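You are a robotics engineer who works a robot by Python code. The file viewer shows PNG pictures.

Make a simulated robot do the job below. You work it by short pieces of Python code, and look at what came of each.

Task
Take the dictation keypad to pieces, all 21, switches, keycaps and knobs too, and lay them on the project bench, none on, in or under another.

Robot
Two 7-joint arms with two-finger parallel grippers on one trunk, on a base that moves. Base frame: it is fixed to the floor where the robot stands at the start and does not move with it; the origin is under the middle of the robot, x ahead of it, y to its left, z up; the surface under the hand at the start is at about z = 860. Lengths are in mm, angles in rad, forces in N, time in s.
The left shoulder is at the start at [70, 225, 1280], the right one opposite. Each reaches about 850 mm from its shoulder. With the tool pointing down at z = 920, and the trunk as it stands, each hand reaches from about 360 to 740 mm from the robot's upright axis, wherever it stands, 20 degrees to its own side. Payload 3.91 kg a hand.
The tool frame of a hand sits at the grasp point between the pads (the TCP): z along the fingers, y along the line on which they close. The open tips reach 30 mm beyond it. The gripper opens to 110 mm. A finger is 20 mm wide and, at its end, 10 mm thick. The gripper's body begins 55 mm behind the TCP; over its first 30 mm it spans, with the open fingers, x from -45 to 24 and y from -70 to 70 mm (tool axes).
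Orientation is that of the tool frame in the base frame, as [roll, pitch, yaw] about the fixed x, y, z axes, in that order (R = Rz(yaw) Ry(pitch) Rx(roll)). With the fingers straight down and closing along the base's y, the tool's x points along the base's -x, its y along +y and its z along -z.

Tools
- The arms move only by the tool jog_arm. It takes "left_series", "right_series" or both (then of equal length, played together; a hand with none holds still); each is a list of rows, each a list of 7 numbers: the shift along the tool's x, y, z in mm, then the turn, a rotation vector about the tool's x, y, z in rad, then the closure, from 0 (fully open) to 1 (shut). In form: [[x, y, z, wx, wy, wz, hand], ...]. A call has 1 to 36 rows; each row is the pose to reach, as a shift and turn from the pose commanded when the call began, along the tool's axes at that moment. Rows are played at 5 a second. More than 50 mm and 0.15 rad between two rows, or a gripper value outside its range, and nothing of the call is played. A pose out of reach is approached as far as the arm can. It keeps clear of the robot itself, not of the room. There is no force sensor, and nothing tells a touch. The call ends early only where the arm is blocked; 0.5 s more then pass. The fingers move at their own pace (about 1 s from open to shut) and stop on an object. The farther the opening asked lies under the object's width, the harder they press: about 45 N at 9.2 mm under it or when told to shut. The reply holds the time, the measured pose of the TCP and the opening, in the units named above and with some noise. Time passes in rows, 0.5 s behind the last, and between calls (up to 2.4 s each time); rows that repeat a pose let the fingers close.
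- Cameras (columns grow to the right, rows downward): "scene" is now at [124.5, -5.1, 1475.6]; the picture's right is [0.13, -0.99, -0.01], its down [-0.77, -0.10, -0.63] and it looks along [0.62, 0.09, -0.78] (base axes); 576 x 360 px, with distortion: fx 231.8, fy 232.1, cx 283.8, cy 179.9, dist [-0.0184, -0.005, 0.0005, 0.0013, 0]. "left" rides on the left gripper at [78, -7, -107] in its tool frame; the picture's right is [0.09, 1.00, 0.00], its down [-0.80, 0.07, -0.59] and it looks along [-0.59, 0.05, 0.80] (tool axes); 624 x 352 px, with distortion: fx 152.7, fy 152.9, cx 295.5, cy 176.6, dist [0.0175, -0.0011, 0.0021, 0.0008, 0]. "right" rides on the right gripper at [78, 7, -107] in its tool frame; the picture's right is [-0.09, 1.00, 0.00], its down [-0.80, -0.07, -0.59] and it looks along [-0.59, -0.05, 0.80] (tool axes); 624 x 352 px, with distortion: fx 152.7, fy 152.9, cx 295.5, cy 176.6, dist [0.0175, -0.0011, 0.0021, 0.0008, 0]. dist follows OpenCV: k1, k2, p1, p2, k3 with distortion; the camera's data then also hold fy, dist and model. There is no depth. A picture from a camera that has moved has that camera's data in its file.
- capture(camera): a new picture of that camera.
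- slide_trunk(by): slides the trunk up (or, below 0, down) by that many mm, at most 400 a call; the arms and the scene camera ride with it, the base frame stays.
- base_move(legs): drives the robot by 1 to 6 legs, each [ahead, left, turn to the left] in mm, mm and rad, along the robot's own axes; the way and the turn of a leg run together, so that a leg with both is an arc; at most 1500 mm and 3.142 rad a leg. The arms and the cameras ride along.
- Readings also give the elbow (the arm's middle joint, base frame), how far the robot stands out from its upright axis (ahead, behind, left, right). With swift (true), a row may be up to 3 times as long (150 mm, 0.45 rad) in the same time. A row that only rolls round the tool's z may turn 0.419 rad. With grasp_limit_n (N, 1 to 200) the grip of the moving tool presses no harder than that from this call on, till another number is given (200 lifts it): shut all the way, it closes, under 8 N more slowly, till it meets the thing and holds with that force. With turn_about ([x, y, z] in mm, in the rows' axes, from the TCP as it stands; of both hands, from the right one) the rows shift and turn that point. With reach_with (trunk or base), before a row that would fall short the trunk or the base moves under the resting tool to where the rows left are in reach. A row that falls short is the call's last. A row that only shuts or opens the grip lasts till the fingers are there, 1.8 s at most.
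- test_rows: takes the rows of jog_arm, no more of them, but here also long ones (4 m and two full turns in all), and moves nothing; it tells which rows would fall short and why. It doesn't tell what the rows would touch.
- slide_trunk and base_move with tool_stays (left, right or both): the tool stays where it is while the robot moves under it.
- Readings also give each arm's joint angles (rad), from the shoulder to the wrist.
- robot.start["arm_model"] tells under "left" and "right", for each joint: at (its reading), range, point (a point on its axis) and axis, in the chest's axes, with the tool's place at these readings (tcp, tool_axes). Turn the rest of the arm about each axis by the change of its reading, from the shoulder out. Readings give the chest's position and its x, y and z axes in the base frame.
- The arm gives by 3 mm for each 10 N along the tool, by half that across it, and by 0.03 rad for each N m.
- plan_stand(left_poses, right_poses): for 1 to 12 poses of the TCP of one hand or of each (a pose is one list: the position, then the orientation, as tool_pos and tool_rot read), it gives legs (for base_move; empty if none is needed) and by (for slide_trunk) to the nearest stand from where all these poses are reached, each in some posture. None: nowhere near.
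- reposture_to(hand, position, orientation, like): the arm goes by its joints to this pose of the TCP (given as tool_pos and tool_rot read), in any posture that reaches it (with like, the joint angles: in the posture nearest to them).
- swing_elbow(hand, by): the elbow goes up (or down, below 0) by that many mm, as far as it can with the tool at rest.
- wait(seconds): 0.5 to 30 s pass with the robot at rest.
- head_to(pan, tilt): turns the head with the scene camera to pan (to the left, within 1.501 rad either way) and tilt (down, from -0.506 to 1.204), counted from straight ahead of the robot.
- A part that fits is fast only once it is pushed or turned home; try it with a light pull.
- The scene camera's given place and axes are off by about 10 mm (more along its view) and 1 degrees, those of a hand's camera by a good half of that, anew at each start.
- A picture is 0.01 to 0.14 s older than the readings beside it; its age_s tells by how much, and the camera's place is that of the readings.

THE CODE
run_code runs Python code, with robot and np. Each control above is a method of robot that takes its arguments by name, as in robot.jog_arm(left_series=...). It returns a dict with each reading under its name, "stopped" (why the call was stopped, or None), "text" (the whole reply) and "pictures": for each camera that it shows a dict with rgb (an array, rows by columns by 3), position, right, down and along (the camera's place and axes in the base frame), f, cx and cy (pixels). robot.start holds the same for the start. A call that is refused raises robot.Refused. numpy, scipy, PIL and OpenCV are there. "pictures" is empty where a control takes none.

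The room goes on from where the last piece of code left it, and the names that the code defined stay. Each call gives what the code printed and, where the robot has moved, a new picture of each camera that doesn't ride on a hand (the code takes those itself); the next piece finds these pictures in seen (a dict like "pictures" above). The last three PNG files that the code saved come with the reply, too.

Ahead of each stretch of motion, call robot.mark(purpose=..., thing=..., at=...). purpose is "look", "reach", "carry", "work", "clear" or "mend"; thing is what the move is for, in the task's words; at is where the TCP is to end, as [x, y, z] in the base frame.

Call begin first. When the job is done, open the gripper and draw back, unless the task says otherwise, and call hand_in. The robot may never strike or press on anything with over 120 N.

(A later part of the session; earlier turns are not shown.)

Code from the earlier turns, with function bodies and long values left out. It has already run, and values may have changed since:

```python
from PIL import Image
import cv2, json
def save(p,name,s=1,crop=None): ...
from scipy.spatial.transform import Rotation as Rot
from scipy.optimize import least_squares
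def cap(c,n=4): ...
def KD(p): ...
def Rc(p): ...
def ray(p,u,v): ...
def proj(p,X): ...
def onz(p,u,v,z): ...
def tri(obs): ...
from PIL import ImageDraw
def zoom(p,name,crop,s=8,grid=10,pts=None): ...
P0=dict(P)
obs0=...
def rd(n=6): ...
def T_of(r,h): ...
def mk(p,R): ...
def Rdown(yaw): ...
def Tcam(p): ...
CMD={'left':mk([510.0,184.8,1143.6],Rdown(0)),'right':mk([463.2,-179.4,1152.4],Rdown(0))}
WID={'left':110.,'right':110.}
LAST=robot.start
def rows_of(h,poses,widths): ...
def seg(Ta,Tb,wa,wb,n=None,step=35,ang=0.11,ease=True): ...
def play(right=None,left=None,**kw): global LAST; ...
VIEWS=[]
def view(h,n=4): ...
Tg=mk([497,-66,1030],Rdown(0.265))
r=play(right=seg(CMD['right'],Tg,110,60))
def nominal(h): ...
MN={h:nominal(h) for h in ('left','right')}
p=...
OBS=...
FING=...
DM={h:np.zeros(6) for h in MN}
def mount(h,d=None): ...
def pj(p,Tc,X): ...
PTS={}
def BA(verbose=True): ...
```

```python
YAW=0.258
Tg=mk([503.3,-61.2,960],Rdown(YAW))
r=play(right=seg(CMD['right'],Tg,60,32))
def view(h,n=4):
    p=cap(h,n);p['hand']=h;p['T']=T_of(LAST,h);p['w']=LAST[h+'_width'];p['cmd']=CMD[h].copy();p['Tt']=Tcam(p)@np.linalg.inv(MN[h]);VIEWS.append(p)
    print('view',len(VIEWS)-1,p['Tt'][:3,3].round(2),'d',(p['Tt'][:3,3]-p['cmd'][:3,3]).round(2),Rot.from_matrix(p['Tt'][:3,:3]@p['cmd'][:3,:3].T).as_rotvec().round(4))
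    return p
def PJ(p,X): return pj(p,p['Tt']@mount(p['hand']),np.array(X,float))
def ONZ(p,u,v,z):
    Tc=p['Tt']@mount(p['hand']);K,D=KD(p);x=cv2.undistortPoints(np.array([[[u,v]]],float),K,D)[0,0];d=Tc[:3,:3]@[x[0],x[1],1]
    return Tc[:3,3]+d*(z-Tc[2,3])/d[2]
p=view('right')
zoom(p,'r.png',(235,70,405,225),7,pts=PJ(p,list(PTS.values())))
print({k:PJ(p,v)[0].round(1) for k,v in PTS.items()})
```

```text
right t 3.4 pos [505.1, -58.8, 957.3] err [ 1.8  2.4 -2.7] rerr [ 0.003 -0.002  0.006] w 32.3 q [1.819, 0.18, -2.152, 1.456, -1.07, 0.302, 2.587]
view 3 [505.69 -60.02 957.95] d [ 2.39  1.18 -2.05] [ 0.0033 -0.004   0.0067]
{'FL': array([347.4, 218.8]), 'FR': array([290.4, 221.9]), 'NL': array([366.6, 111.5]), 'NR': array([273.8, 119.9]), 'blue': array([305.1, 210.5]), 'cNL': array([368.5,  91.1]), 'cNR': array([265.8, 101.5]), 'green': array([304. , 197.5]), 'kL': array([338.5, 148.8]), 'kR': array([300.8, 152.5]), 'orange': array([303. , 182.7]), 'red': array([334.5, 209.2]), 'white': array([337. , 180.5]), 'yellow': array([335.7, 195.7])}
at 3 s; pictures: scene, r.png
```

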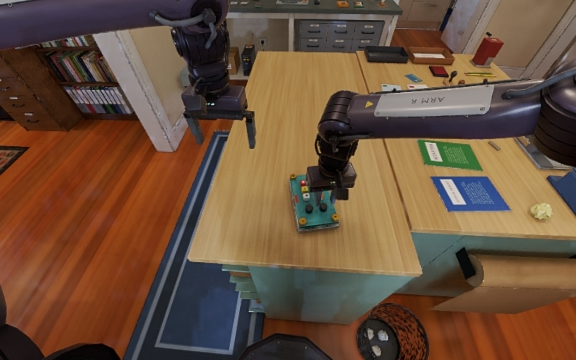

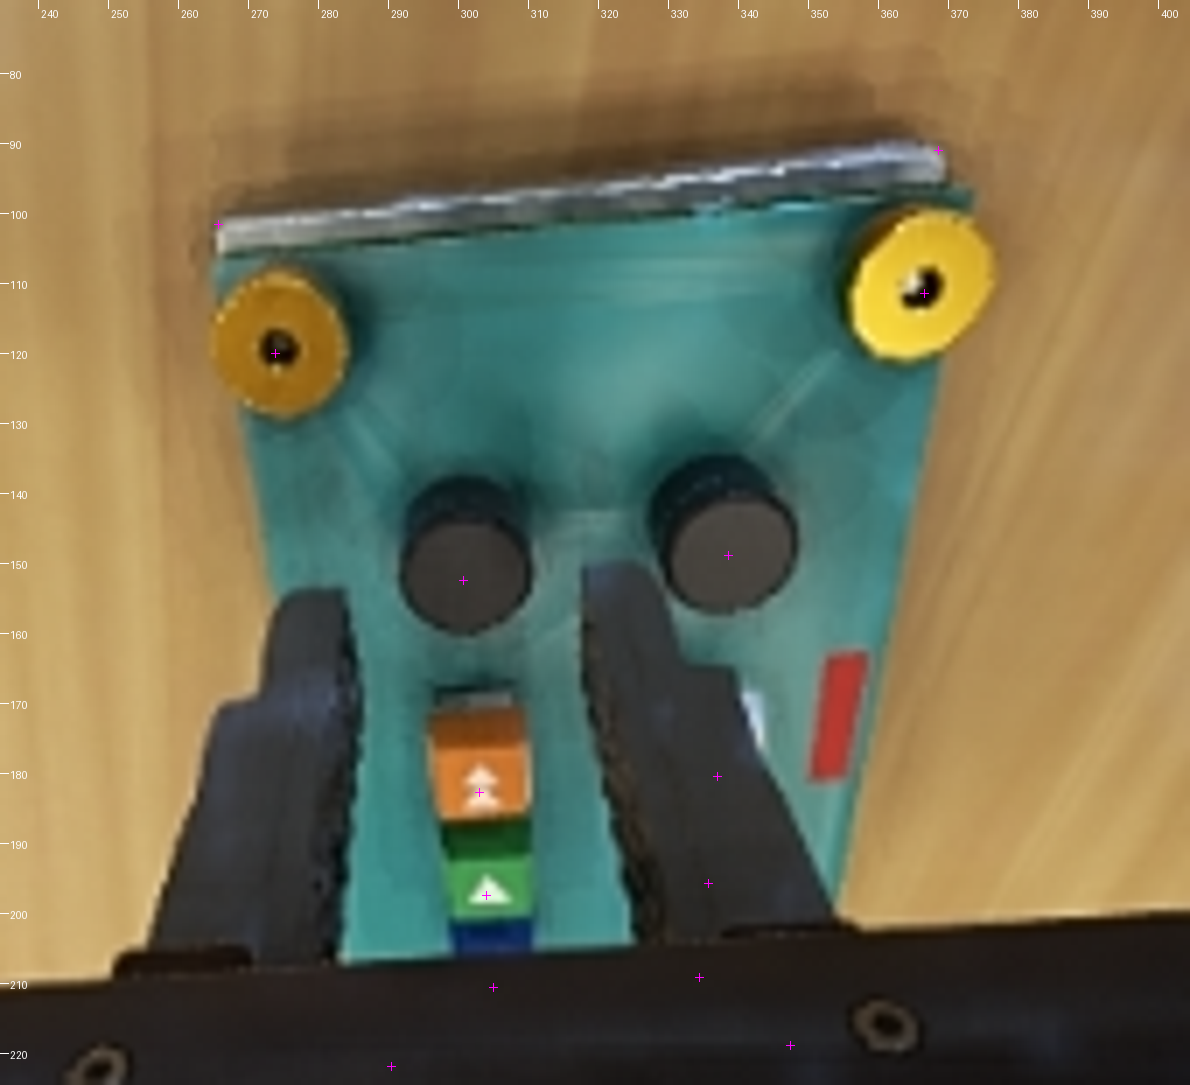

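```python
p=VIEWS[3]
for k,uv in dict(NL=(366.2,110.3),NR=(274.2,119.1),kL=(338.7,148.8),kR=(301,151.1),orange=(303.1,182),green=(304.1,196.8),cNR=(265.5,100.7),cNL=(369.3,89.3)).items(): OBS.append((p,k,*uv,0.3))
FING+=[(p,[10,-16,30],283.8,153.4),(p,[10,16,30],317.6,150.2)]
# plate-level marks: red label corners
OBS+=[(p,'m1',352.6,163.0,.4),(p,'m2',358.5,162.4,.4),(p,'m3',355.2,180.6,.4),(p,'m4',349.9,181.3,.4),
 (VIEWS[2],'m1',341.3,145,.4),(VIEWS[2],'m2',345.6,144.7,.4),
 (VIEWS[1],'m1',380.9,124.6,.5),(VIEWS[1],'m2',384.5,123.8,.5),(VIEWS[1],'m3',384,135.5,.5),(VIEWS[1],'m4',381,136.6,.5),
 (VIEWS[0],'m1',212.3,101.2,.5),(VIEWS[0],'m2',215.6,100.6,.5),(VIEWS[0],'m3',222.2,115.2,.5),(VIEWS[0],'m4',219,115.8,.5),
 (p,'pNR',264.7,106.8,.5),(p,'pNL',373.3,96.5,.5),(VIEWS[2],'pNR',275.3,102.3,.5),(VIEWS[2],'pNL',353.5,94,.5),(VIEWS[0],'pNL',197.7,54.3,.7)]
BA()
zoom(p,'r.png',(255,85,320,205),10)
zoom(p,'r2.png',(320,80,385,190),11)
zoom(VIEWS[0],'l.png',(175,45,250,150),11)
```

```text
left [ 3.9515  1.7614  2.6998 -0.0098 -0.0014  0.    ] [0.84   0.7786 0.9274 0.0041 0.0043 0.003 ]
right [-4.3956 -0.2736  1.3445  0.0108 -0.0097  0.0098] [0.3879 0.459  0.9262 0.0022 0.0021 0.0028]
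scene [-0.6562 -4.1519  9.7288  0.0042  0.0021  0.0189] [5.9069 5.9395 4.5094 0.0083 0.0084 0.0071]
FL [614.6  37.6 901.9] [3.2 1.8 3.9]
FR [635.7 -52.7 903.3] [1.5 0.7 1.9]
NL [454.   -3.9 903.4] [0.6 0.5 1.4]
NR [476.8 -92.6 903.8] [0.7 0.4 1.8]
blue [593.2 -37.4 914.1] [1.3 0.6 1.8]
cNL [438.7   6.6 866.9] [0.6 0.8 2. ]
cNR [ 468.4 -107.2  867.8] [1.  0.6 4. ]
green [569.8 -43.5 912.4] [1.1 0.5 1.5]
kL [495.  -19.4 909.1] [0.7 0.5 1.4]
kR [505.  -59.8 909.4] [0.8 0.4 1.6]
m1 [518.9  11.8 892.5] [0.9 0.7 1.6]
m2 [517.1  19.  892.4] [0.9 0.7 1.6]
m3 [546.3  26.5 891.6] [1.  0.8 1.6]
m4 [548.2  19.3 892.3] [1.1 0.8 1.6]
orange [544.5 -49.8 912.9] [0.9 0.4 1.5]
pNL [442.6   3.5 890.2] [0.6 0.8 1.9]
pNR [ 473.8 -106.7  874.3] [ 3.3  2.  14.5]
red [584.2   3.8 913.3] [1.1 0.7 1.6]
white [533.8  -9.4 913.6] [0.9 0.6 1.5]
yellow [558.7  -2.8 913.4] [1.  0.6 1.5]
rms 0.5033591122654828 fing [-0.6 -0.2  0.1  0.8  0.2 -0.3  0.1 -0.1  0.6  0.9 -0.3 -0.1 -0.  -0.1  0.4  0.5 -0.  -0.7 -0.3  0.2  0.4 -0.5 -0.9 -0.3]
at 3 s; pictures: r.png, r2.png, l.png
```

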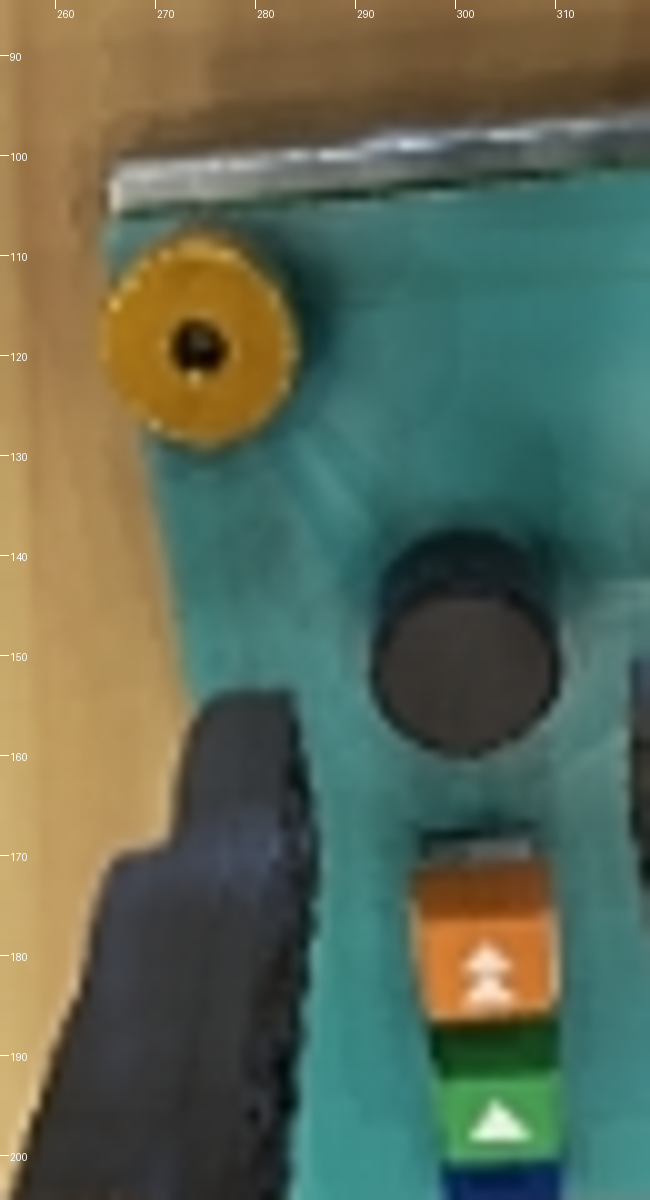

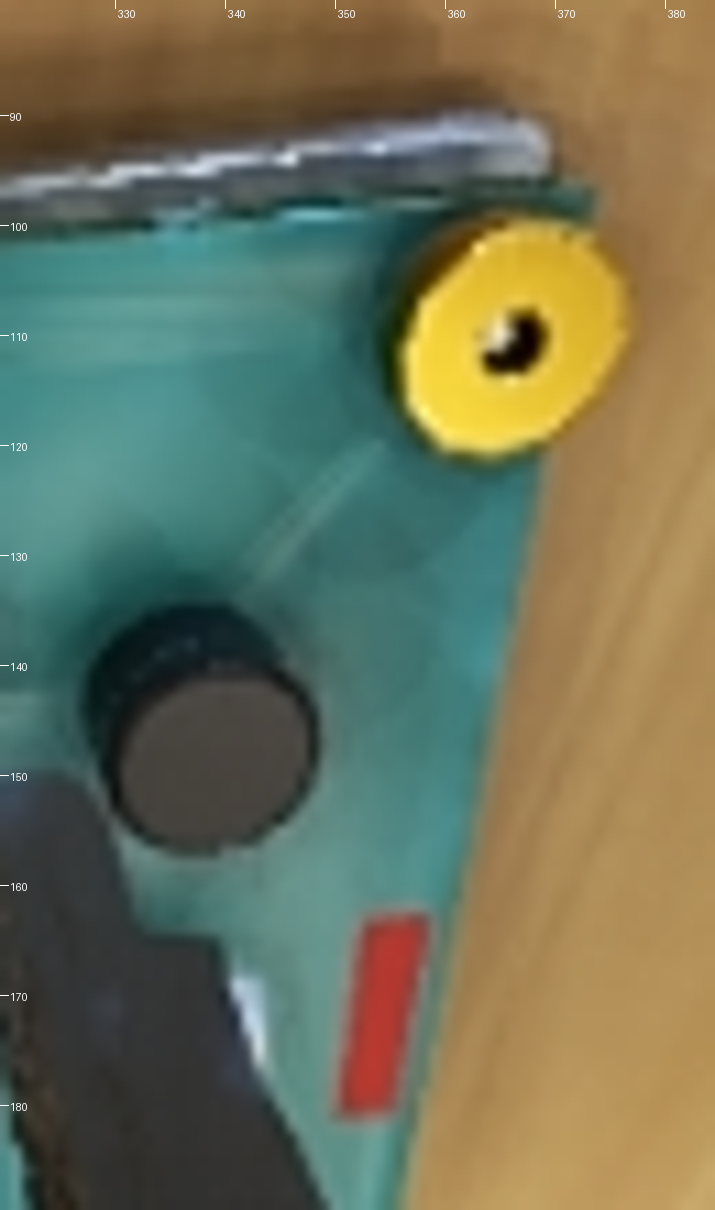

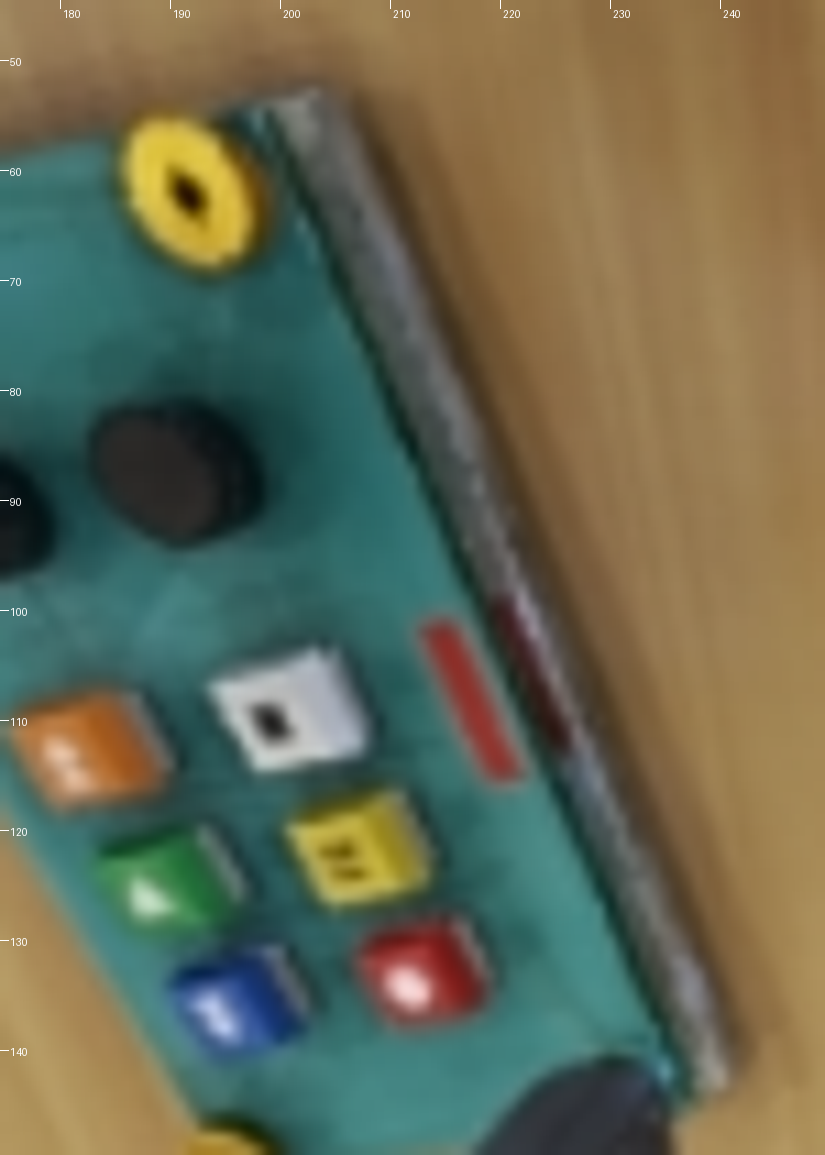

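```python
p=VIEWS[3]
print('plate corners',ONZ(p,264.7,106.8,892),ONZ(p,373.3,96.5,892),'knob',ONZ(p,301,151.1,909.4),np.linalg.norm(ONZ(p,291.6,151.5,909)-ONZ(p,310.6,150.5,909)))
def off(p): return p['Tt'][:3,3]-p['cmd'][:3,3]
def cat(*ss): return sum([s[0] for s in ss],[]),sum([s[1] for s in ss],[])
Rk=Rot.from_rotvec([-0.003,0.003,-0.004]).as_matrix()@Rdown(YAW)
Tg=mk(np.array([505,-59.8,927.5])-off(p),Rk)
a=seg(CMD['right'],Tg,32,29,n=3)
r=play(right=a)
pa=view('right',2)
r=play(right=([Tg],[0]),grasp_limit_n=30)
pb=view('right');lb=cap('left')
robot.mark(purpose='work',thing='knob',at=[505,-60,935])
Tu=Tg.copy();Tu[2,3]+=7
r=play(right=seg(Tg,Tu,0,0,n=3,ease=False))
pc=view('right');lc=cap('left')
def multi(ps,name,crop,s=5):
    ims=[Image.fromarray(p['rgb']).crop(crop).resize(((crop[2]-crop[0])*s,(crop[3]-crop[1])*s),Image.BICUBIC) for p in ps]
    W=Image.new('RGB',(sum(i.width for i in ims),ims[0].height))
    for k,i in enumerate(ims): W.paste(i,(k*i.width,0))
    W.save(name)
multi([pa,pb,pc],'r.png',(250,80,390,210),4)
multi([lb,lc],'l.png',(130,40,250,160),6)
```

```text
plate corners [ 469.44566983 -104.20961541  892.        ] [442.41722492   2.54784611 892.        ] knob [504.73302584 -59.69337087 909.4       ] 21.191219523701587
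right t 4.6 pos [504.6, -58.3, 927.9] err [ 2.   2.7 -1.6] rerr [0.    0.001 0.002] w 29.0 q [1.74, 0.169, -2.145, 1.407, -1.07, 0.255, 2.566]
view 4 [505.45 -59.55 929.08] d [ 2.84  1.42 -0.46] [ 0.0026 -0.0016  0.0013]
right t 5.8 pos [504.6, -57.8, 927.8] err [ 2.   3.2 -1.7] rerr [ 0.003 -0.004  0.002] w 21.2 q [1.74, 0.173, -2.143, 1.414, -1.068, 0.248, 2.569]
view 5 [505.38 -59.8  929.03] d [ 2.77  1.18 -0.52] [ 0.0036 -0.0046  0.0006]
right t 6.8 pos [505.0, -58.5, 933.3] err [ 2.4  2.5 -3.2] rerr [ 0.003 -0.004 -0.   ] w 21.2 q [1.749, 0.176, -2.136, 1.422, -1.075, 0.248, 2.573]
view 6 [504.81 -59.44 933.38] d [ 2.21  1.54 -3.16] [ 0.0037 -0.0066 -0.0014]
at 7 s; pictures: scene, r.png, l.png
```

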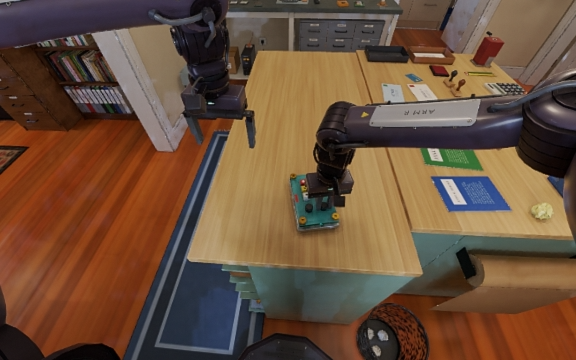

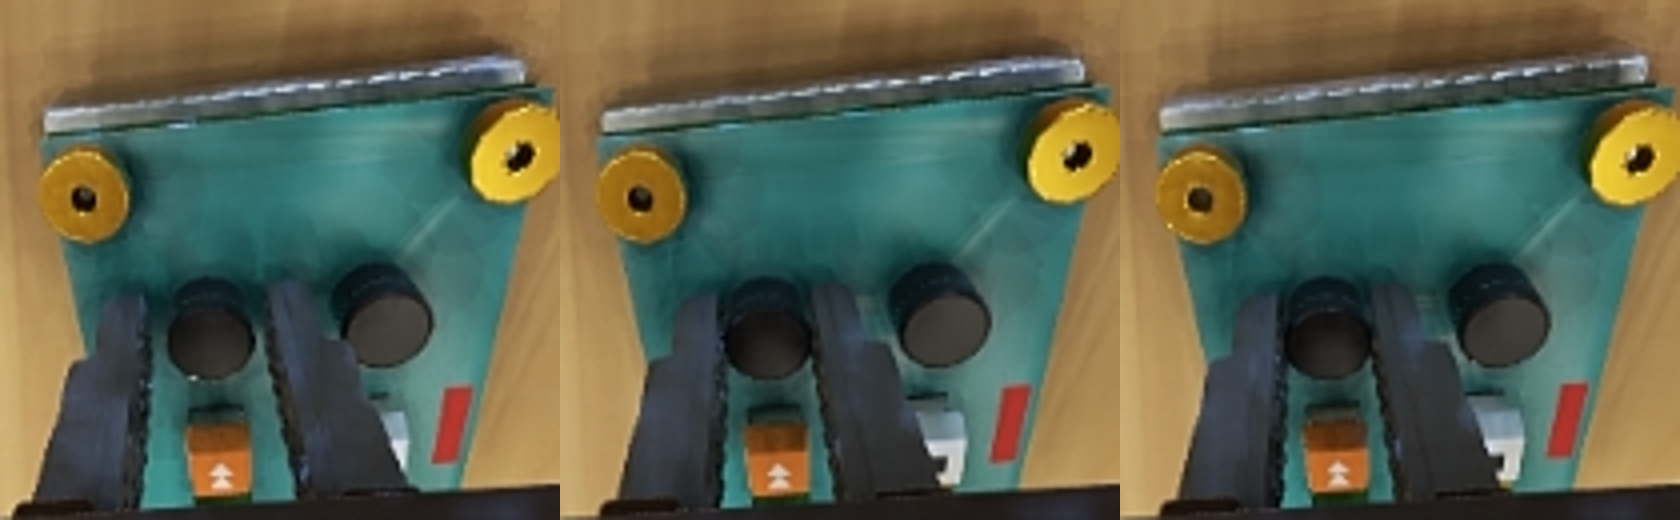

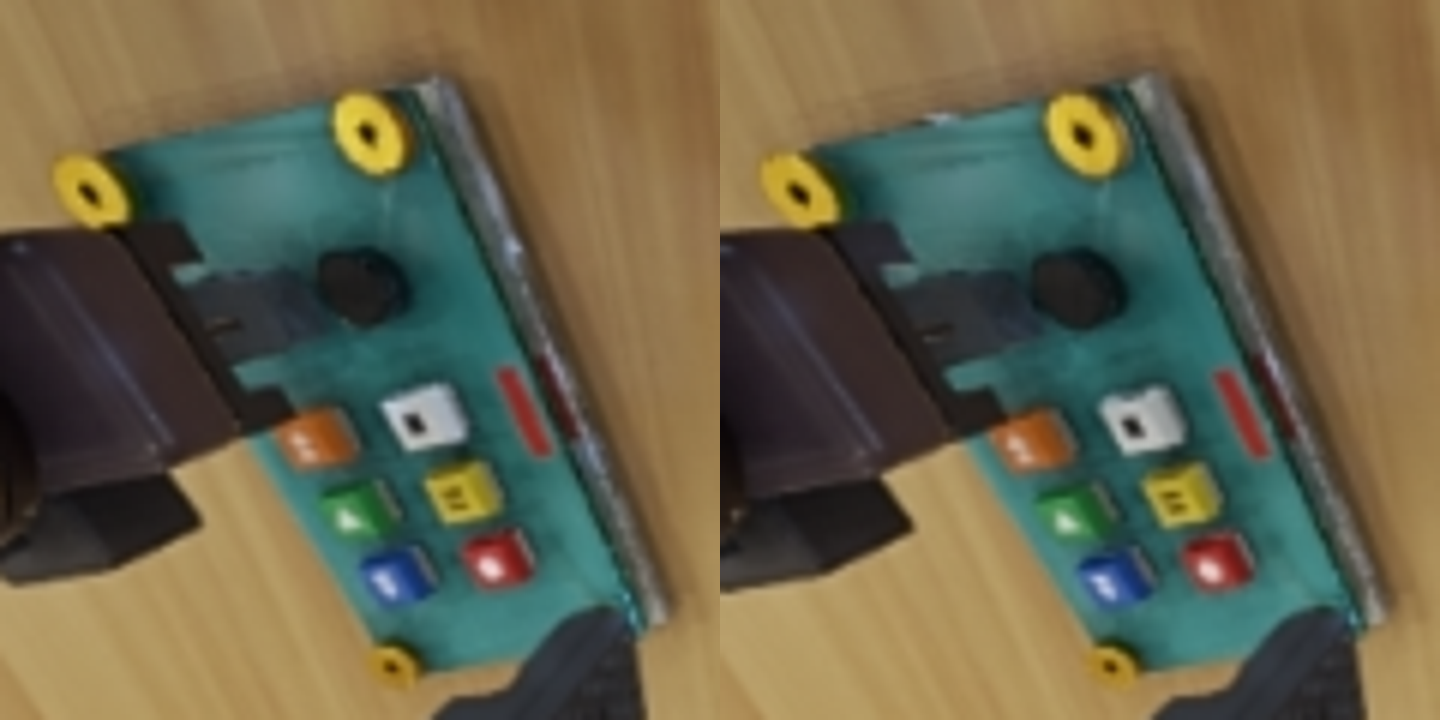

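```python
robot.mark(purpose='mend',thing='dictation keypad',at=[505,-60,928])
Td=Tg.copy();Td[2,3]-=0.5
r=play(right=seg(CMD['right'],Td,0,0,n=2,ease=False))
pd_=view('right');ld=cap('left')
def box(lo,hi):
    c=np.array([[x,y,z] for x in (lo[0],hi[0]) for y in (lo[1],hi[1]) for z in (lo[2],hi[2])],float)
    E=[(i,j) for i in range(8) for j in range(i) if bin(i^j).count('1')==1];return c,E
def tf(T,X): return np.atleast_2d(X)@T[:3,:3].T+T[:3,3]
def overlay(p,name,crop,s,lines):
    x0,y0,x1,y1=crop
    im=Image.fromarray(p['rgb']).crop(crop).resize(((x1-x0)*s,(y1-y0)*s),Image.BICUBIC);d=ImageDraw.Draw(im)
    for X,col in lines:
        uv=(PJ(p,X)-[x0,y0]+.5)*s;d.line([tuple(q) for q in uv],fill=col)
    im.save(name)
def boxl(T,lo,hi,col):
    c,E=box(lo,hi);c=tf(T,c);return [(c[[i,j]],col) for i,j in E]
ln=[]
for p in VIEWS[:2]:
    ln+=boxl(p['Tt'],[-45,-70,-85],[24,70,-55],'cyan')+boxl(p['Tt'],[55,-22,-150],[100,22,-98],'yellow')
g=dict(P0['scene']);g['rgb']=(255*(g['rgb']/255.)**0.6).astype(np.uint8)
overlay(g,'a.png',(350,20,490,190),7,ln);overlay(g,'b.png',(150,0,290,160),7,ln)
ld['hand']='left';ld['Tt']=Tcam(ld)@np.linalg.inv(MN['left'])
g=dict(ld);g['rgb']=(255*(g['rgb']/255.)**0.6).astype(np.uint8)
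overlay(g,'c.png',(0,0,260,200),5,boxl(pd_['Tt'],[-45,-70,-85],[24,70,-55],'cyan')+boxl(pd_['Tt'],[55,-22,-150],[100,22,-98],'yellow'))
```

```text
right t 7.5 pos [502.8, -58.8, 928.2] err [ 0.2  2.2 -0.8] rerr [ 0.003 -0.006  0.002] w 21.2 q [1.737, 0.175, -2.138, 1.415, -1.07, 0.241, 2.569]
view 7 [503.99 -59.63 928.59] d [ 1.38  1.35 -0.46] [ 0.0037 -0.0066  0.0013]
at 8 s; pictures: scene, a.png, b.png, c.png
```

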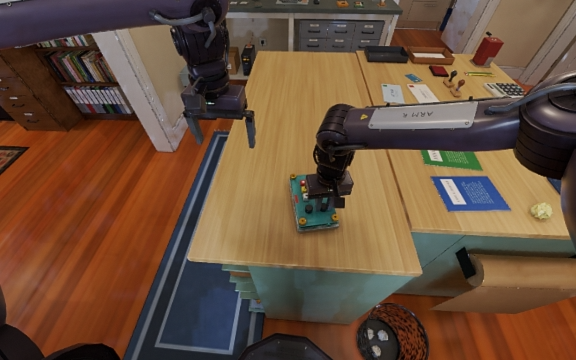

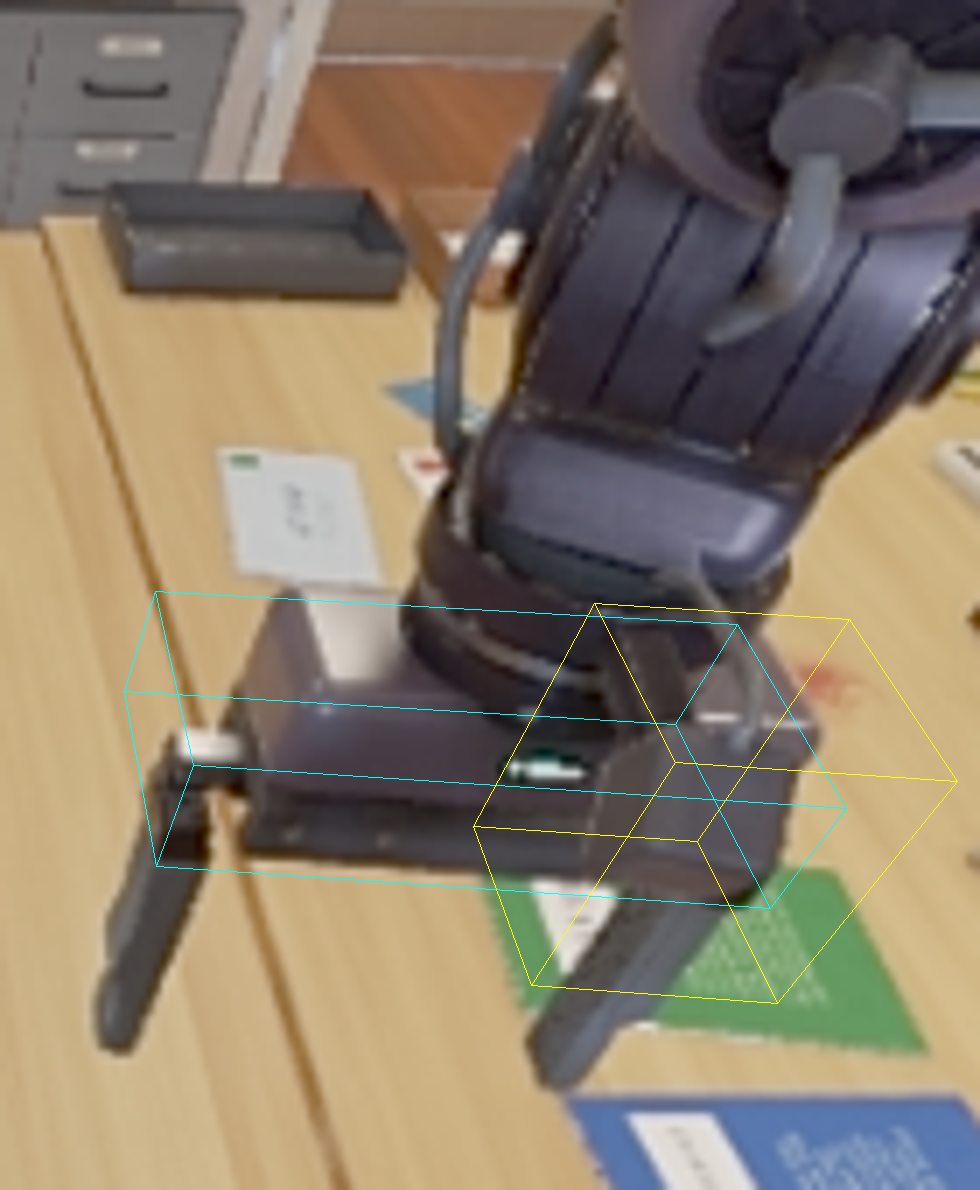

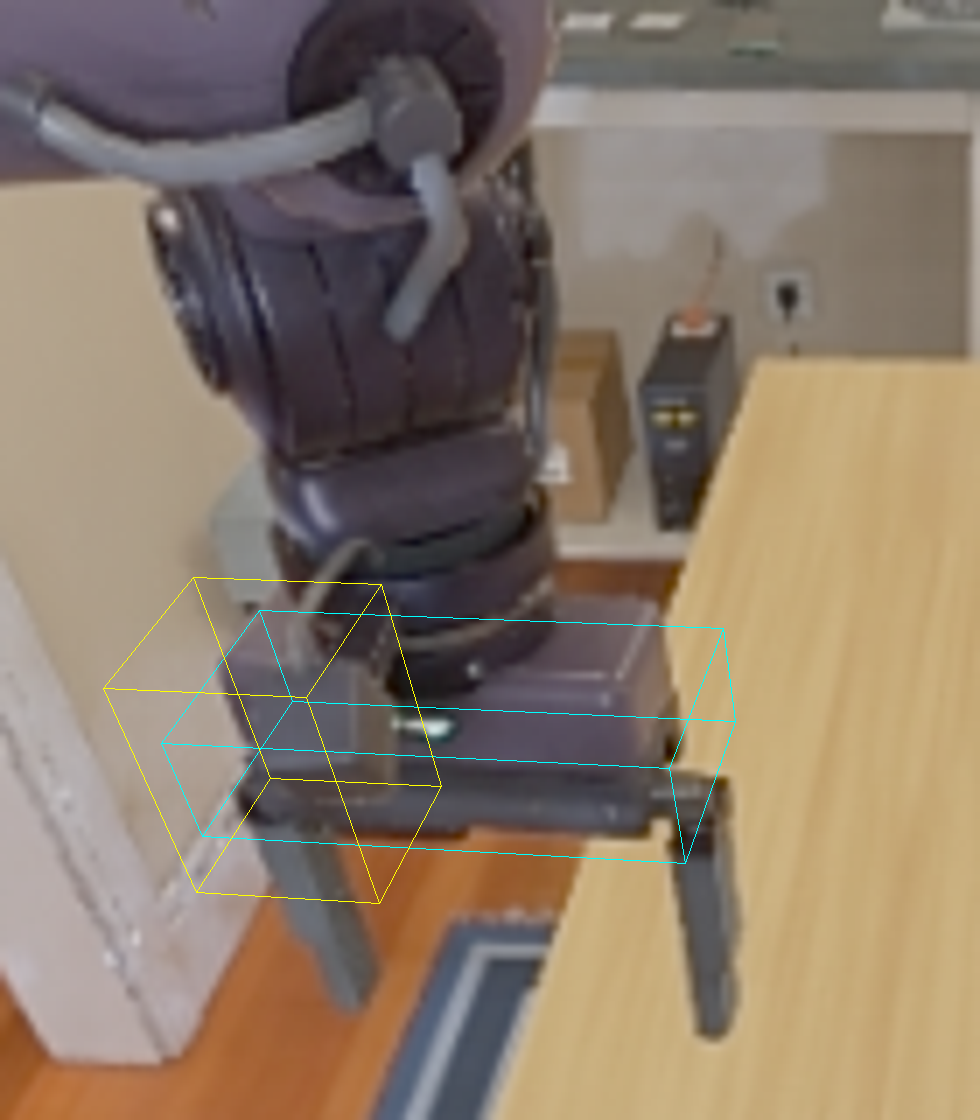

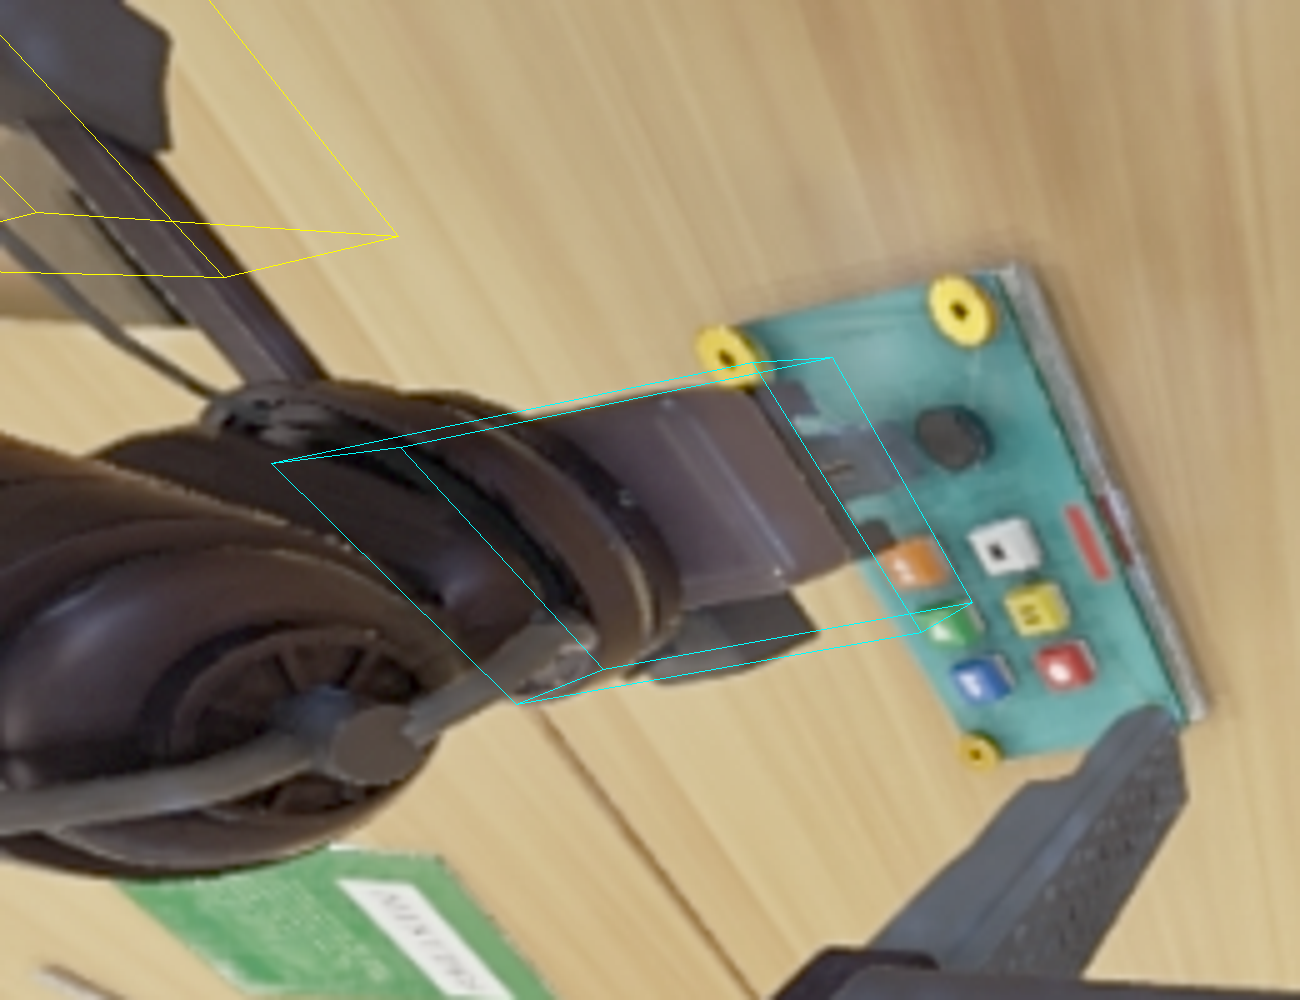

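```python
from scipy.spatial import cKDTree
def hand_boxes(w,h):
    s=1 if h=='right' else -1
    B=[([-10,w/2,8],[10,w/2+10,30]),([-10,-w/2-10,8],[10,-w/2,30]),([-10,w/2,-55],[10,w/2+16,8]),([-10,-w/2-16,-55],[10,-w/2,8]),
       ([-25,-54,-100],[25,54,-55]),([-46,-22,-100],[-24,22,-58]),([62,-20+7*s,-140],[102,20+7*s,-98]),([30,-12,-140],[70,12,-110])]
    return [(np.array(a,float),np.array(b,float)) for a,b in B]
def surf(lo,hi,d=6):
    g=[np.linspace(a,b,max(2,int((b-a)/d)+1)) for a,b in zip(lo,hi)];X=np.stack(np.meshgrid(*g),-1).reshape(-1,3)
    return X[((X==lo)|(X==hi)).any(1)]
def hand_pts(w,h):
    X=[surf(a,b,4 if i<4 else 8) for i,(a,b) in enumerate(hand_boxes(w,h))]
    for z in np.arange(-95,-271,-12):
        r=42 if z>-130 else 52
        X.append([[r*np.cos(t),r*np.sin(t),z] for t in np.arange(0,6.28,.26)])
    return np.vstack(X)
def hand_dist(Xw,T,w,h):
    Y=(Xw-T[:3,3])@T[:3,:3];d=1e9
    for a,b in hand_boxes(w,h): d=min(d,np.linalg.norm(np.maximum(0,np.maximum(a-Y,Y-b)),axis=1).min())
    rr=np.maximum(0,np.hypot(Y[:,0],Y[:,1])-np.where(Y[:,2]>-130,42,52));zz=np.maximum(0,np.maximum(Y[:,2]+95,-270-Y[:,2]))
    return min(d,np.hypot(rr,zz).min())
KP=mk([545.0,-27.9,892],Rot.from_rotvec([0,0,YAW]).as_matrix())
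for k,v in PTS.items(): print(k,tf(np.linalg.inv(KP),v)[0].round(1))
def holdT(u,v,az,al,dz=0):
    az=np.radians(az);al=np.radians(al)
    b=np.array([-np.cos(az),np.sin(az),0]);z=-b*np.cos(al)+[0,0,-np.sin(al)];x=-b*np.sin(al)+[0,0,np.cos(al)]
    R=np.c_[x,np.cross(z,x),z];c=np.array([u,v,dz])-R@[-10,0,30]
    return KP@mk(c,R)
def rightT(u,v,ztip,dy=0): return mk(tf(KP,[u,v,ztip+30])[0],Rdown(YAW+dy))
def cyl(u,v,r,h): return np.array([[u+r*np.cos(t),v+r*np.sin(t),z] for t in np.arange(0,6.28,.3) for z in np.linspace(0,h,5)])
nutsP=np.vstack([cyl(u,v,11,12) for u in (-82,82) for v in (-46,46)])
knobsP=np.vstack([cyl(-47,v,11,18) for v in (-21,21)]);shaftP=np.vstack([cyl(-47,v,4,15) for v in (-21,21)])
keysP=np.vstack([surf(np.array([u-9,v-9,0.]),np.array([u+9,v+9,21.]),3) for u in (-6.4,19,44.4) for v in (-21,21)])
LP=hand_pts(0,'left')
print('stage 1')
for u,v in [(-72,0),(-72,8)]:
  for az in (20,30,40,50,60):
    for al in (20,25,30):
        T=holdT(u,v,az,al);X=tf(T,LP)
        print(u,v,az,al,[round(hand_dist(X,rightT(-47,vv,4,dy),30,'right')) for vv,dy in ((-21,0),(21,0),(21,.4))],round(hand_dist(tf(KP,np.vstack([nutsP,knobsP])),T,0,'left')),round(X[:,2].min()))
print('stage 2')
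for u,v in [(-31,0),(-31,6),(-40,0)]:
  for az in (0,15,30,45,60,75,90):
    for al in (22,30):
        T=holdT(u,v,az,al);X=tf(T,LP)
        print(u,v,az,al,[round(hand_dist(X,rightT(-6.4,vv,1),28,'right')) for vv in (-21,21)],round(hand_dist(tf(KP,np.vstack([nutsP,shaftP,keysP])),T,0,'left')),round(X[:,2].min()))
```

```text
FL [84.  45.5  9.9]
FR [ 81.4 -47.1  11.3]
NL [-81.8  46.5  11.4]
NR [-82.5 -45.1  11.8]
blue [ 44.2 -21.5  22.1]
cNL [-94.   60.5 -25.1]
cNR [-94.3 -57.1 -24.2]
green [ 20.  -21.4  20.4]
kL [-46.2  21.   17.1]
kR [-46.8 -20.6  17.4]
orange [ -6.  -21.   20.9]
red [46.  20.6 21.3]
white [-6.1 20.8 21.6]
yellow [19.7 20.8 21.4]
m1 [-15.1  45.    0.5]
m2 [-15.   52.5   0.4]
m3 [15.2 52.2 -0.4]
m4 [15.2 44.8  0.3]
pNL [-91.   56.5  -1.8]
pNR [-88.9 -58.  -17.7]
stage 1
-72 0 20 20 [6, 0, 10] 10 888
-72 0 20 25 [4, 0, 1] 9 892
-72 0 20 30 [1, 0, 0] 9 892
-72 0 30 20 [4, 0, 11] 8 888
-72 0 30 25 [3, 0, 9] 8 892
-72 0 30 30 [1, 0, 0] 9 892
-72 0 40 20 [3, 0, 10] 2 888
-72 0 40 25 [2, 0, 9] 4 892
-72 0 40 30 [1, 0, 6] 6 892
-72 0 50 20 [3, 3, 10] 0 888
-72 0 50 25 [2, 0, 9] 3 892
-72 0 50 30 [1, 0, 9] 6 892
-72 0 60 20 [3, 3, 8] 0 888
-72 0 60 25 [2, 2, 8] 3 892
-72 0 60 30 [1, 0, 5] 7 892
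-72 8 20 20 [9, 0, 15] 5 888
-72 8 20 25 [7, 0, 8] 4 892
-72 8 20 30 [6, 0, 0] 3 892
-72 8 30 20 [8, 0, 14] 1 888
-72 8 30 25 [7, 0, 12] 1 892
-72 8 30 30 [5, 0, 7] 2 892
-72 8 40 20 [7, 3, 10] 0 888
-72 8 40 25 [6, 0, 9] 0 892
-72 8 40 30 [4, 0, 8] 2 892
-72 8 50 20 [6, 4, 7] 0 888
-72 8 50 25 [4, 3, 6] 0 892
-72 8 50 30 [3, 0, 6] 2 892
-72 8 60 20 [4, 3, 4] 0 888
-72 8 60 25 [3, 2, 4] 1 892
-72 8 60 30 [1, 1, 4] 3 892
stage 2
-31 0 0 22 [0, 0] 1 892
-31 0 0 30 [0, 0] 1 892
-31 0 15 22 [1, 0] 0 892
-31 0 15 30 [0, 0] 0 892
-31 0 30 22 [4, 0] 0 892
-31 0 30 30 [1, 0] 0 892
-31 0 45 22 [2, 0] 0 892
-31 0 45 30 [0, 0] 0 892
-31 0 60 22 [2, 2] 0 892
-31 0 60 30 [1, 0] 0 892
-31 0 75 22 [3, 3] 0 892
-31 0 75 30 [2, 0] 0 892
-31 0 90 22 [4, 0] 0 892
-31 0 90 30 [0, 0] 0 892
-31 6 0 22 [0, 0] 0 892
-31 6 0 30 [0, 0] 0 892
-31 6 15 22 [7, 0] 0 892
-31 6 15 30 [2, 0] 0 892
-31 6 30 22 [6, 0] 0 892
-31 6 30 30 [4, 0] 0 892
-31 6 45 22 [5, 2] 0 892
-31 6 45 30 [3, 0] 0 892
-31 6 60 22 [3, 2] 0 892
-31 6 60 30 [1, 0] 0 892
-31 6 75 22 [3, 3] 0 892
-31 6 75 30 [2, 2] 0 892
-31 6 90 22 [5, 0] 0 892
-31 6 90 30 [5, 0] 0 892
-40 0 0 22 [8, 8] 7 892
-40 0 0 30 [0, 0] 6 892
-40 0 15 22 [9, 0] 2 892
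-40 0 15 30 [0, 0] 1 892
-40 0 30 22 [12, 0] 0 892
-40 0 30 30 [10, 0] 0 892
-40 0 45 22 [11, 0] 0 892
-40 0 45 30 [9, 0] 0 892
-40 0 60 22 [11, 11] 0 892
-40 0 60 30 [10, 0] 0 892
-40 0 75 22 [12, 12] 0 892
-40 0 75 30 [11, 0] 0 892
-40 0 90 22 [9, 8] 0 892
-40 0 90 30 [8, 0] 0 892
at 8 s; pictures: none, as the robot has not moved
```

```python
def holdD(u,v,az,al,dz=0):
    az=np.radians(az);al=np.radians(al)
    b=np.array([-np.cos(az),np.sin(az),0]);z=-b*np.cos(al)+[0,0,-np.sin(al)];x=b*np.sin(al)-[0,0,np.cos(al)]
    R=np.c_[x,np.cross(z,x),z];c=np.array([u,v,dz])-R@[10,0,30]
    return KP@mk(c,R)
print('stage 1')
for u,v in [(-76,3),(-79,3)]:
  for az in (0,10,20,30,40):
    for al in (29,32,35):
        T=holdD(u,v,az,al);X=tf(T,LP)
        print(u,v,az,al,[round(hand_dist(X,rightT(-47,vv,4,dy),30,'right')) for vv,dy in ((-21,0),(21,0))],round(hand_dist(tf(KP,np.vstack([nutsP,knobsP])),T,0,'left')),round(X[:,2].min()))
print('stage 2')
for u,v in [(-36,0),(-40,0)]:
  for az in (0,10,20):
    for al in (29,32,35):
        T=holdD(u,v,az,al);X=tf(T,LP)
        print(u,v,az,al,[round(hand_dist(X,rightT(-6.4,vv,1),28,'right')) for vv in (-21,21)],round(hand_dist(tf(KP,np.vstack([nutsP,shaftP,keysP])),T,0,'left')),round(X[:,2].min()))
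for az in (0,15,30):
    T=holdD(-78,3,az,30,25)
    s=seg(CMD['left'],T,110,0,n=12,ease=False)
    t=robot.test_rows(left_series=rows_of('left',*s));print(az,t['text'])
```

```text
stage 1
-76 3 0 29 [9, 9] 10 874
-76 3 0 32 [8, 8] 9 882
-76 3 0 35 [8, 8] 8 890
-76 3 10 29 [9, 9] 9 874
-76 3 10 32 [8, 8] 9 882
-76 3 10 35 [7, 7] 8 890
-76 3 20 29 [8, 7] 10 874
-76 3 20 32 [7, 6] 9 882
-76 3 20 35 [7, 5] 9 890
-76 3 30 29 [6, 6] 8 874
-76 3 30 32 [5, 5] 8 882
-76 3 30 35 [4, 4] 9 890
-76 3 40 29 [5, 5] 4 874
-76 3 40 32 [4, 4] 5 882
-76 3 40 35 [4, 4] 7 890
-79 3 0 29 [12, 12] 13 874
-79 3 0 32 [11, 11] 12 882
-79 3 0 35 [11, 11] 11 890
-79 3 10 29 [12, 12] 12 874
-79 3 10 32 [11, 11] 11 882
-79 3 10 35 [10, 10] 11 890
-79 3 20 29 [11, 10] 12 874
-79 3 20 32 [10, 9] 11 882
-79 3 20 35 [9, 8] 11 890
-79 3 30 29 [9, 9] 9 874
-79 3 30 32 [8, 8] 9 882
-79 3 30 35 [7, 7] 9 890
-79 3 40 29 [8, 8] 5 874
-79 3 40 32 [7, 7] 6 882
-79 3 40 35 [7, 7] 7 890
stage 2
-36 0 0 29 [10, 10] 3 874
-36 0 0 32 [9, 9] 3 882
-36 0 0 35 [8, 8] 3 890
-36 0 10 29 [9, 8] 0 874
-36 0 10 32 [8, 7] 0 882
-36 0 10 35 [7, 7] 0 890
-36 0 20 29 [8, 7] 0 874
-36 0 20 32 [7, 6] 0 882
-36 0 20 35 [6, 5] 0 890
-40 0 0 29 [14, 14] 6 874
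-40 0 0 32 [13, 13] 6 882
-40 0 0 35 [10, 10] 6 890
-40 0 10 29 [13, 12] 3 874
-40 0 10 32 [12, 11] 3 882
-40 0 10 35 [11, 9] 2 890
-40 0 20 29 [11, 11] 0 874
-40 0 20 32 [11, 10] 0 882
-40 0 20 35 [10, 9] 0 890
0 left hand would fall short: row 5, 6, 7, 8, 9, 10, 11, 12 (row 5: joint 5, 7 at its end (1 is at the shoulder); short by 24.0 mm and 0.087 rad; another posture of the arm reaches the last pose; with reach_with the robot looks for a place from which the rows are in reach)
15 left hand would fall short: row 6, 7, 8, 9, 10, 11, 12 (row 6: joint 5, 7 at its end (1 is at the shoulder); short by 8.0 mm and 0.035 rad; another posture of the arm reaches the last pose; with reach_with the robot looks for a place from which the rows are in reach)
30 every row is in reach
at 8 s; pictures: scene
```

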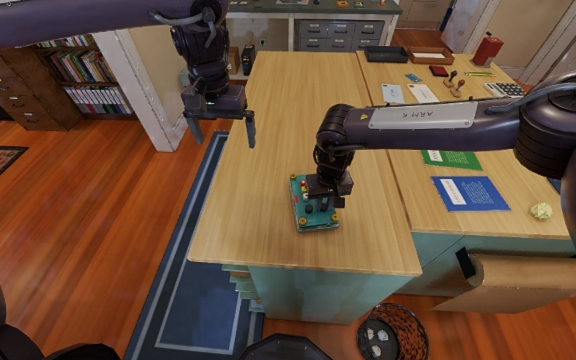

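```python
AM=robot.start['arm_model']
def chestT(r): return mk(r['chest position'],np.array(r['chest axes']).T)
def FK(h,q,C=None,pts=False):
    m=AM[h];T=np.eye(4);Ps=[]
    for i in range(7):
        a=np.array(m['axis'][i]);a=a/np.linalg.norm(a);p=np.array(m['point'][i]);R=Rot.from_rotvec(a*(q[i]-m['at'][i])).as_matrix()
        Ps.append(tf(T,p)[0]);T=T@mk(p-R@p,R)
    U,_,Vt=np.linalg.svd(np.array(m['tool_axes']).T)
    T=T@mk(m['tcp'],U@Vt);C=chestT(LAST) if C is None else C
    return (C@T,tf(C,np.array(Ps))) if pts else C@T
print(FK('right',LAST['right_joint angles'],pts=True),T_of(LAST,'right'))
def IK(h,T,q0,fix=None,C=None):
    lo,hi=np.array(AM[h]['range']).T
    def f(q):
        F=FK(h,q,C);e=np.r_[F[:3,3]-T[:3,3],200*Rot.from_matrix(F[:3,:3]@T[:3,:3].T).as_rotvec(),0.3*(q-q0)]
        if fix is not None: e=np.r_[e,100*(q[fix[0]]-fix[1])]
        return e
    s=least_squares(f,np.clip(q0,lo+1e-3,hi-1e-3),bounds=(lo,hi));return s.x,np.linalg.norm(s.fun[:6])
for az in (0,15,30):
    T=holdD(-78,0,az,32)
    q=np.array(LAST['left_joint angles'])
    for q3 in np.arange(-2.4,0.1,0.3):
        q,e=IK('left',T,q,(2,q3));print(az,q.round(2),round(e,1),FK('left',q,pts=True)[1][3:6].round(0).tolist())
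```

```text
(array([[ -0.96769135,  -0.25221625,  -0.00203513, 509.57743318],
       [ -0.25214213,   0.96759995,  -0.00945735, -48.49994867],
       [  0.00435054,  -0.00864309,  -0.99993221, 924.36982628],
       [  0.        ,   0.        ,   0.        ,   1.        ]]), array([[  69.84438   , -154.72411   , 1278.81262   ],
       [  69.77367471, -224.72457844, 1278.77601271],
       [ 157.25105733, -240.44402874, 1293.48131657],
       [ 365.83240264, -260.4137454 , 1317.55628998],
       [ 493.14057859,  -40.45920373, 1187.12145673],
       [ 509.95626202,  -46.76062375, 1114.30825314],
       [ 509.88398522,  -47.25694008, 1059.29742367]])) [[ -0.96750928  -0.25281709   0.00305237 502.8       ]
 [ -0.25281772   0.96751391   0.00018505 -58.8       ]
 [ -0.003       -0.00059265  -0.99999532 928.2       ]
 [  0.           0.           0.           1.        ]]
0 [ 1.21 -0.15 -2.36  1.49  1.47 -1.97  1.  ] 3.4 [[340.0, 167.0, 1160.0], [282.0, -36.0, 968.0], [291.0, -94.0, 1015.0]]
0 [ 1.1   0.05 -2.1   1.62  0.86 -1.8   1.37] 0.0 [[333.0, 223.0, 1132.0], [282.0, -23.0, 996.0], [294.0, -94.0, 1017.0]]
0 [ 0.97  0.16 -1.8   1.69 -0.05 -1.75  2.  ] 0.0 [[315.0, 254.0, 1107.0], [304.0, -22.0, 1036.0], [294.0, -94.0, 1017.0]]
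0 [ 0.81  0.11 -1.5   1.61 -0.93 -1.81  2.6 ] 0.0 [[289.0, 237.0, 1073.0], [331.0, -46.0, 1061.0], [294.0, -94.0, 1017.0]]
0 [ 0.63 -0.01 -1.24  1.49 -1.47 -1.98  2.91] 4.1 [[253.0, 203.0, 1041.0], [350.0, -65.0, 1061.0], [295.0, -96.0, 1021.0]]
0 [ 0.57 -0.03 -1.13  1.51 -1.47 -2.01  2.81] 17.5 [[239.0, 199.0, 1031.0], [356.0, -59.0, 1070.0], [302.0, -97.0, 1035.0]]
0 [ 0.52 -0.04 -1.03  1.53 -1.47 -2.01  2.71] 31.2 [[228.0, 196.0, 1024.0], [364.0, -49.0, 1079.0], [311.0, -94.0, 1050.0]]
0 [ 0.47 -0.06 -0.93  1.56 -1.47 -2.01  2.62] 45.1 [[216.0, 191.0, 1018.0], [371.0, -39.0, 1087.0], [320.0, -89.0, 1065.0]]
0 [ 0.42 -0.08 -0.83  1.59 -1.47 -2.01  2.52] 59.1 [[204.0, 185.0, 1013.0], [378.0, -27.0, 1094.0], [330.0, -83.0, 1078.0]]
15 [ 1.4   0.09 -2.15  1.8  -0.83 -1.35  3.  ] 30.7 [[364.0, 236.0, 1217.0], [315.0, -4.0, 1070.0], [292.0, -16.0, 999.0]]
15 [ 1.26  0.12 -1.97  1.76 -1.03 -1.42  3.  ] 16.9 [[354.0, 243.0, 1180.0], [318.0, -20.0, 1075.0], [290.0, -31.0, 1007.0]]
15 [ 1.09  0.23 -1.8   1.79 -0.73 -1.54  2.52] 0.0 [[330.0, 274.0, 1136.0], [319.0, -4.0, 1070.0], [288.0, -47.0, 1017.0]]
15 [ 0.91  0.12 -1.55  1.66 -1.46 -1.66  3.  ] 10.1 [[307.0, 240.0, 1094.0], [332.0, -45.0, 1083.0], [287.0, -55.0, 1024.0]]
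15 [ 0.76  0.11 -1.37  1.67 -1.47 -1.76  2.85] 22.3 [[281.0, 240.0, 1065.0], [339.0, -39.0, 1087.0], [289.0, -62.0, 1036.0]]
15 [ 0.65  0.1  -1.21  1.68 -1.47 -1.82  2.69] 35.5 [[256.0, 235.0, 1043.0], [346.0, -32.0, 1093.0], [294.0, -65.0, 1051.0]]
15 [ 0.55  0.07 -1.06  1.7  -1.47 -1.86  2.54] 48.8 [[235.0, 227.0, 1027.0], [353.0, -22.0, 1100.0], [302.0, -65.0, 1066.0]]
15 [ 0.46  0.03 -0.92  1.72 -1.47 -1.87  2.4 ] 62.2 [[215.0, 218.0, 1015.0], [361.0, -10.0, 1107.0], [312.0, -61.0, 1082.0]]
15 [ 0.39 -0.01 -0.79  1.75 -1.47 -1.87  2.25] 75.9 [[196.0, 207.0, 1006.0], [368.0, 6.0, 1113.0], [323.0, -52.0, 1097.0]]
30 [ 1.64 -0.   -2.35  1.9  -0.67 -1.18  3.  ] 6.2 [[370.0, 210.0, 1285.0], [310.0, 13.0, 1087.0], [297.0, 6.0, 1014.0]]
30 [ 1.15  0.39 -2.1   1.91  0.53 -1.25  1.38] 0.0 [[325.0, 323.0, 1153.0], [287.0, 74.0, 1018.0], [295.0, -0.0, 1017.0]]
30 [ 0.77  0.42 -1.8   1.87  0.9  -1.11  0.72] 0.0 [[263.0, 331.0, 1073.0], [253.0, 57.0, 992.0], [295.0, -0.0, 1017.0]]
30 [ 0.46  0.39 -1.5   1.87  0.94 -0.97  0.39] 0.0 [[198.0, 321.0, 1024.0], [237.0, 40.0, 991.0], [295.0, -0.0, 1017.0]]
30 [ 0.17  0.29 -1.2   1.87  0.88 -0.82  0.11] 0.0 [[126.0, 291.0, 991.0], [226.0, 24.0, 998.0], [295.0, -0.0, 1017.0]]
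30 [-0.13  0.08 -0.9   1.89  0.74 -0.66 -0.19] 0.0 [[43.0, 233.0, 979.0], [221.0, 11.0, 1010.0], [295.0, -0.0, 1017.0]]
30 [-0.44 -0.3  -0.6   1.91  0.48 -0.5  -0.57] 0.0 [[-36.0, 126.0, 1015.0], [220.0, 0.0, 1026.0], [295.0, -0.0, 1017.0]]
30 [-0.52 -0.4  -0.48  1.93  0.29 -0.48 -0.62] 10.5 [[-50.0, 99.0, 1033.0], [223.0, 14.0, 1020.0], [297.0, 12.0, 1010.0]]
30 [-0.53 -0.4  -0.4   1.93  0.13 -0.5  -0.56] 24.1 [[-51.0, 101.0, 1033.0], [226.0, 34.0, 1009.0], [300.0, 28.0, 1002.0]]
at 8 s; pictures: none, as the robot has not moved
```

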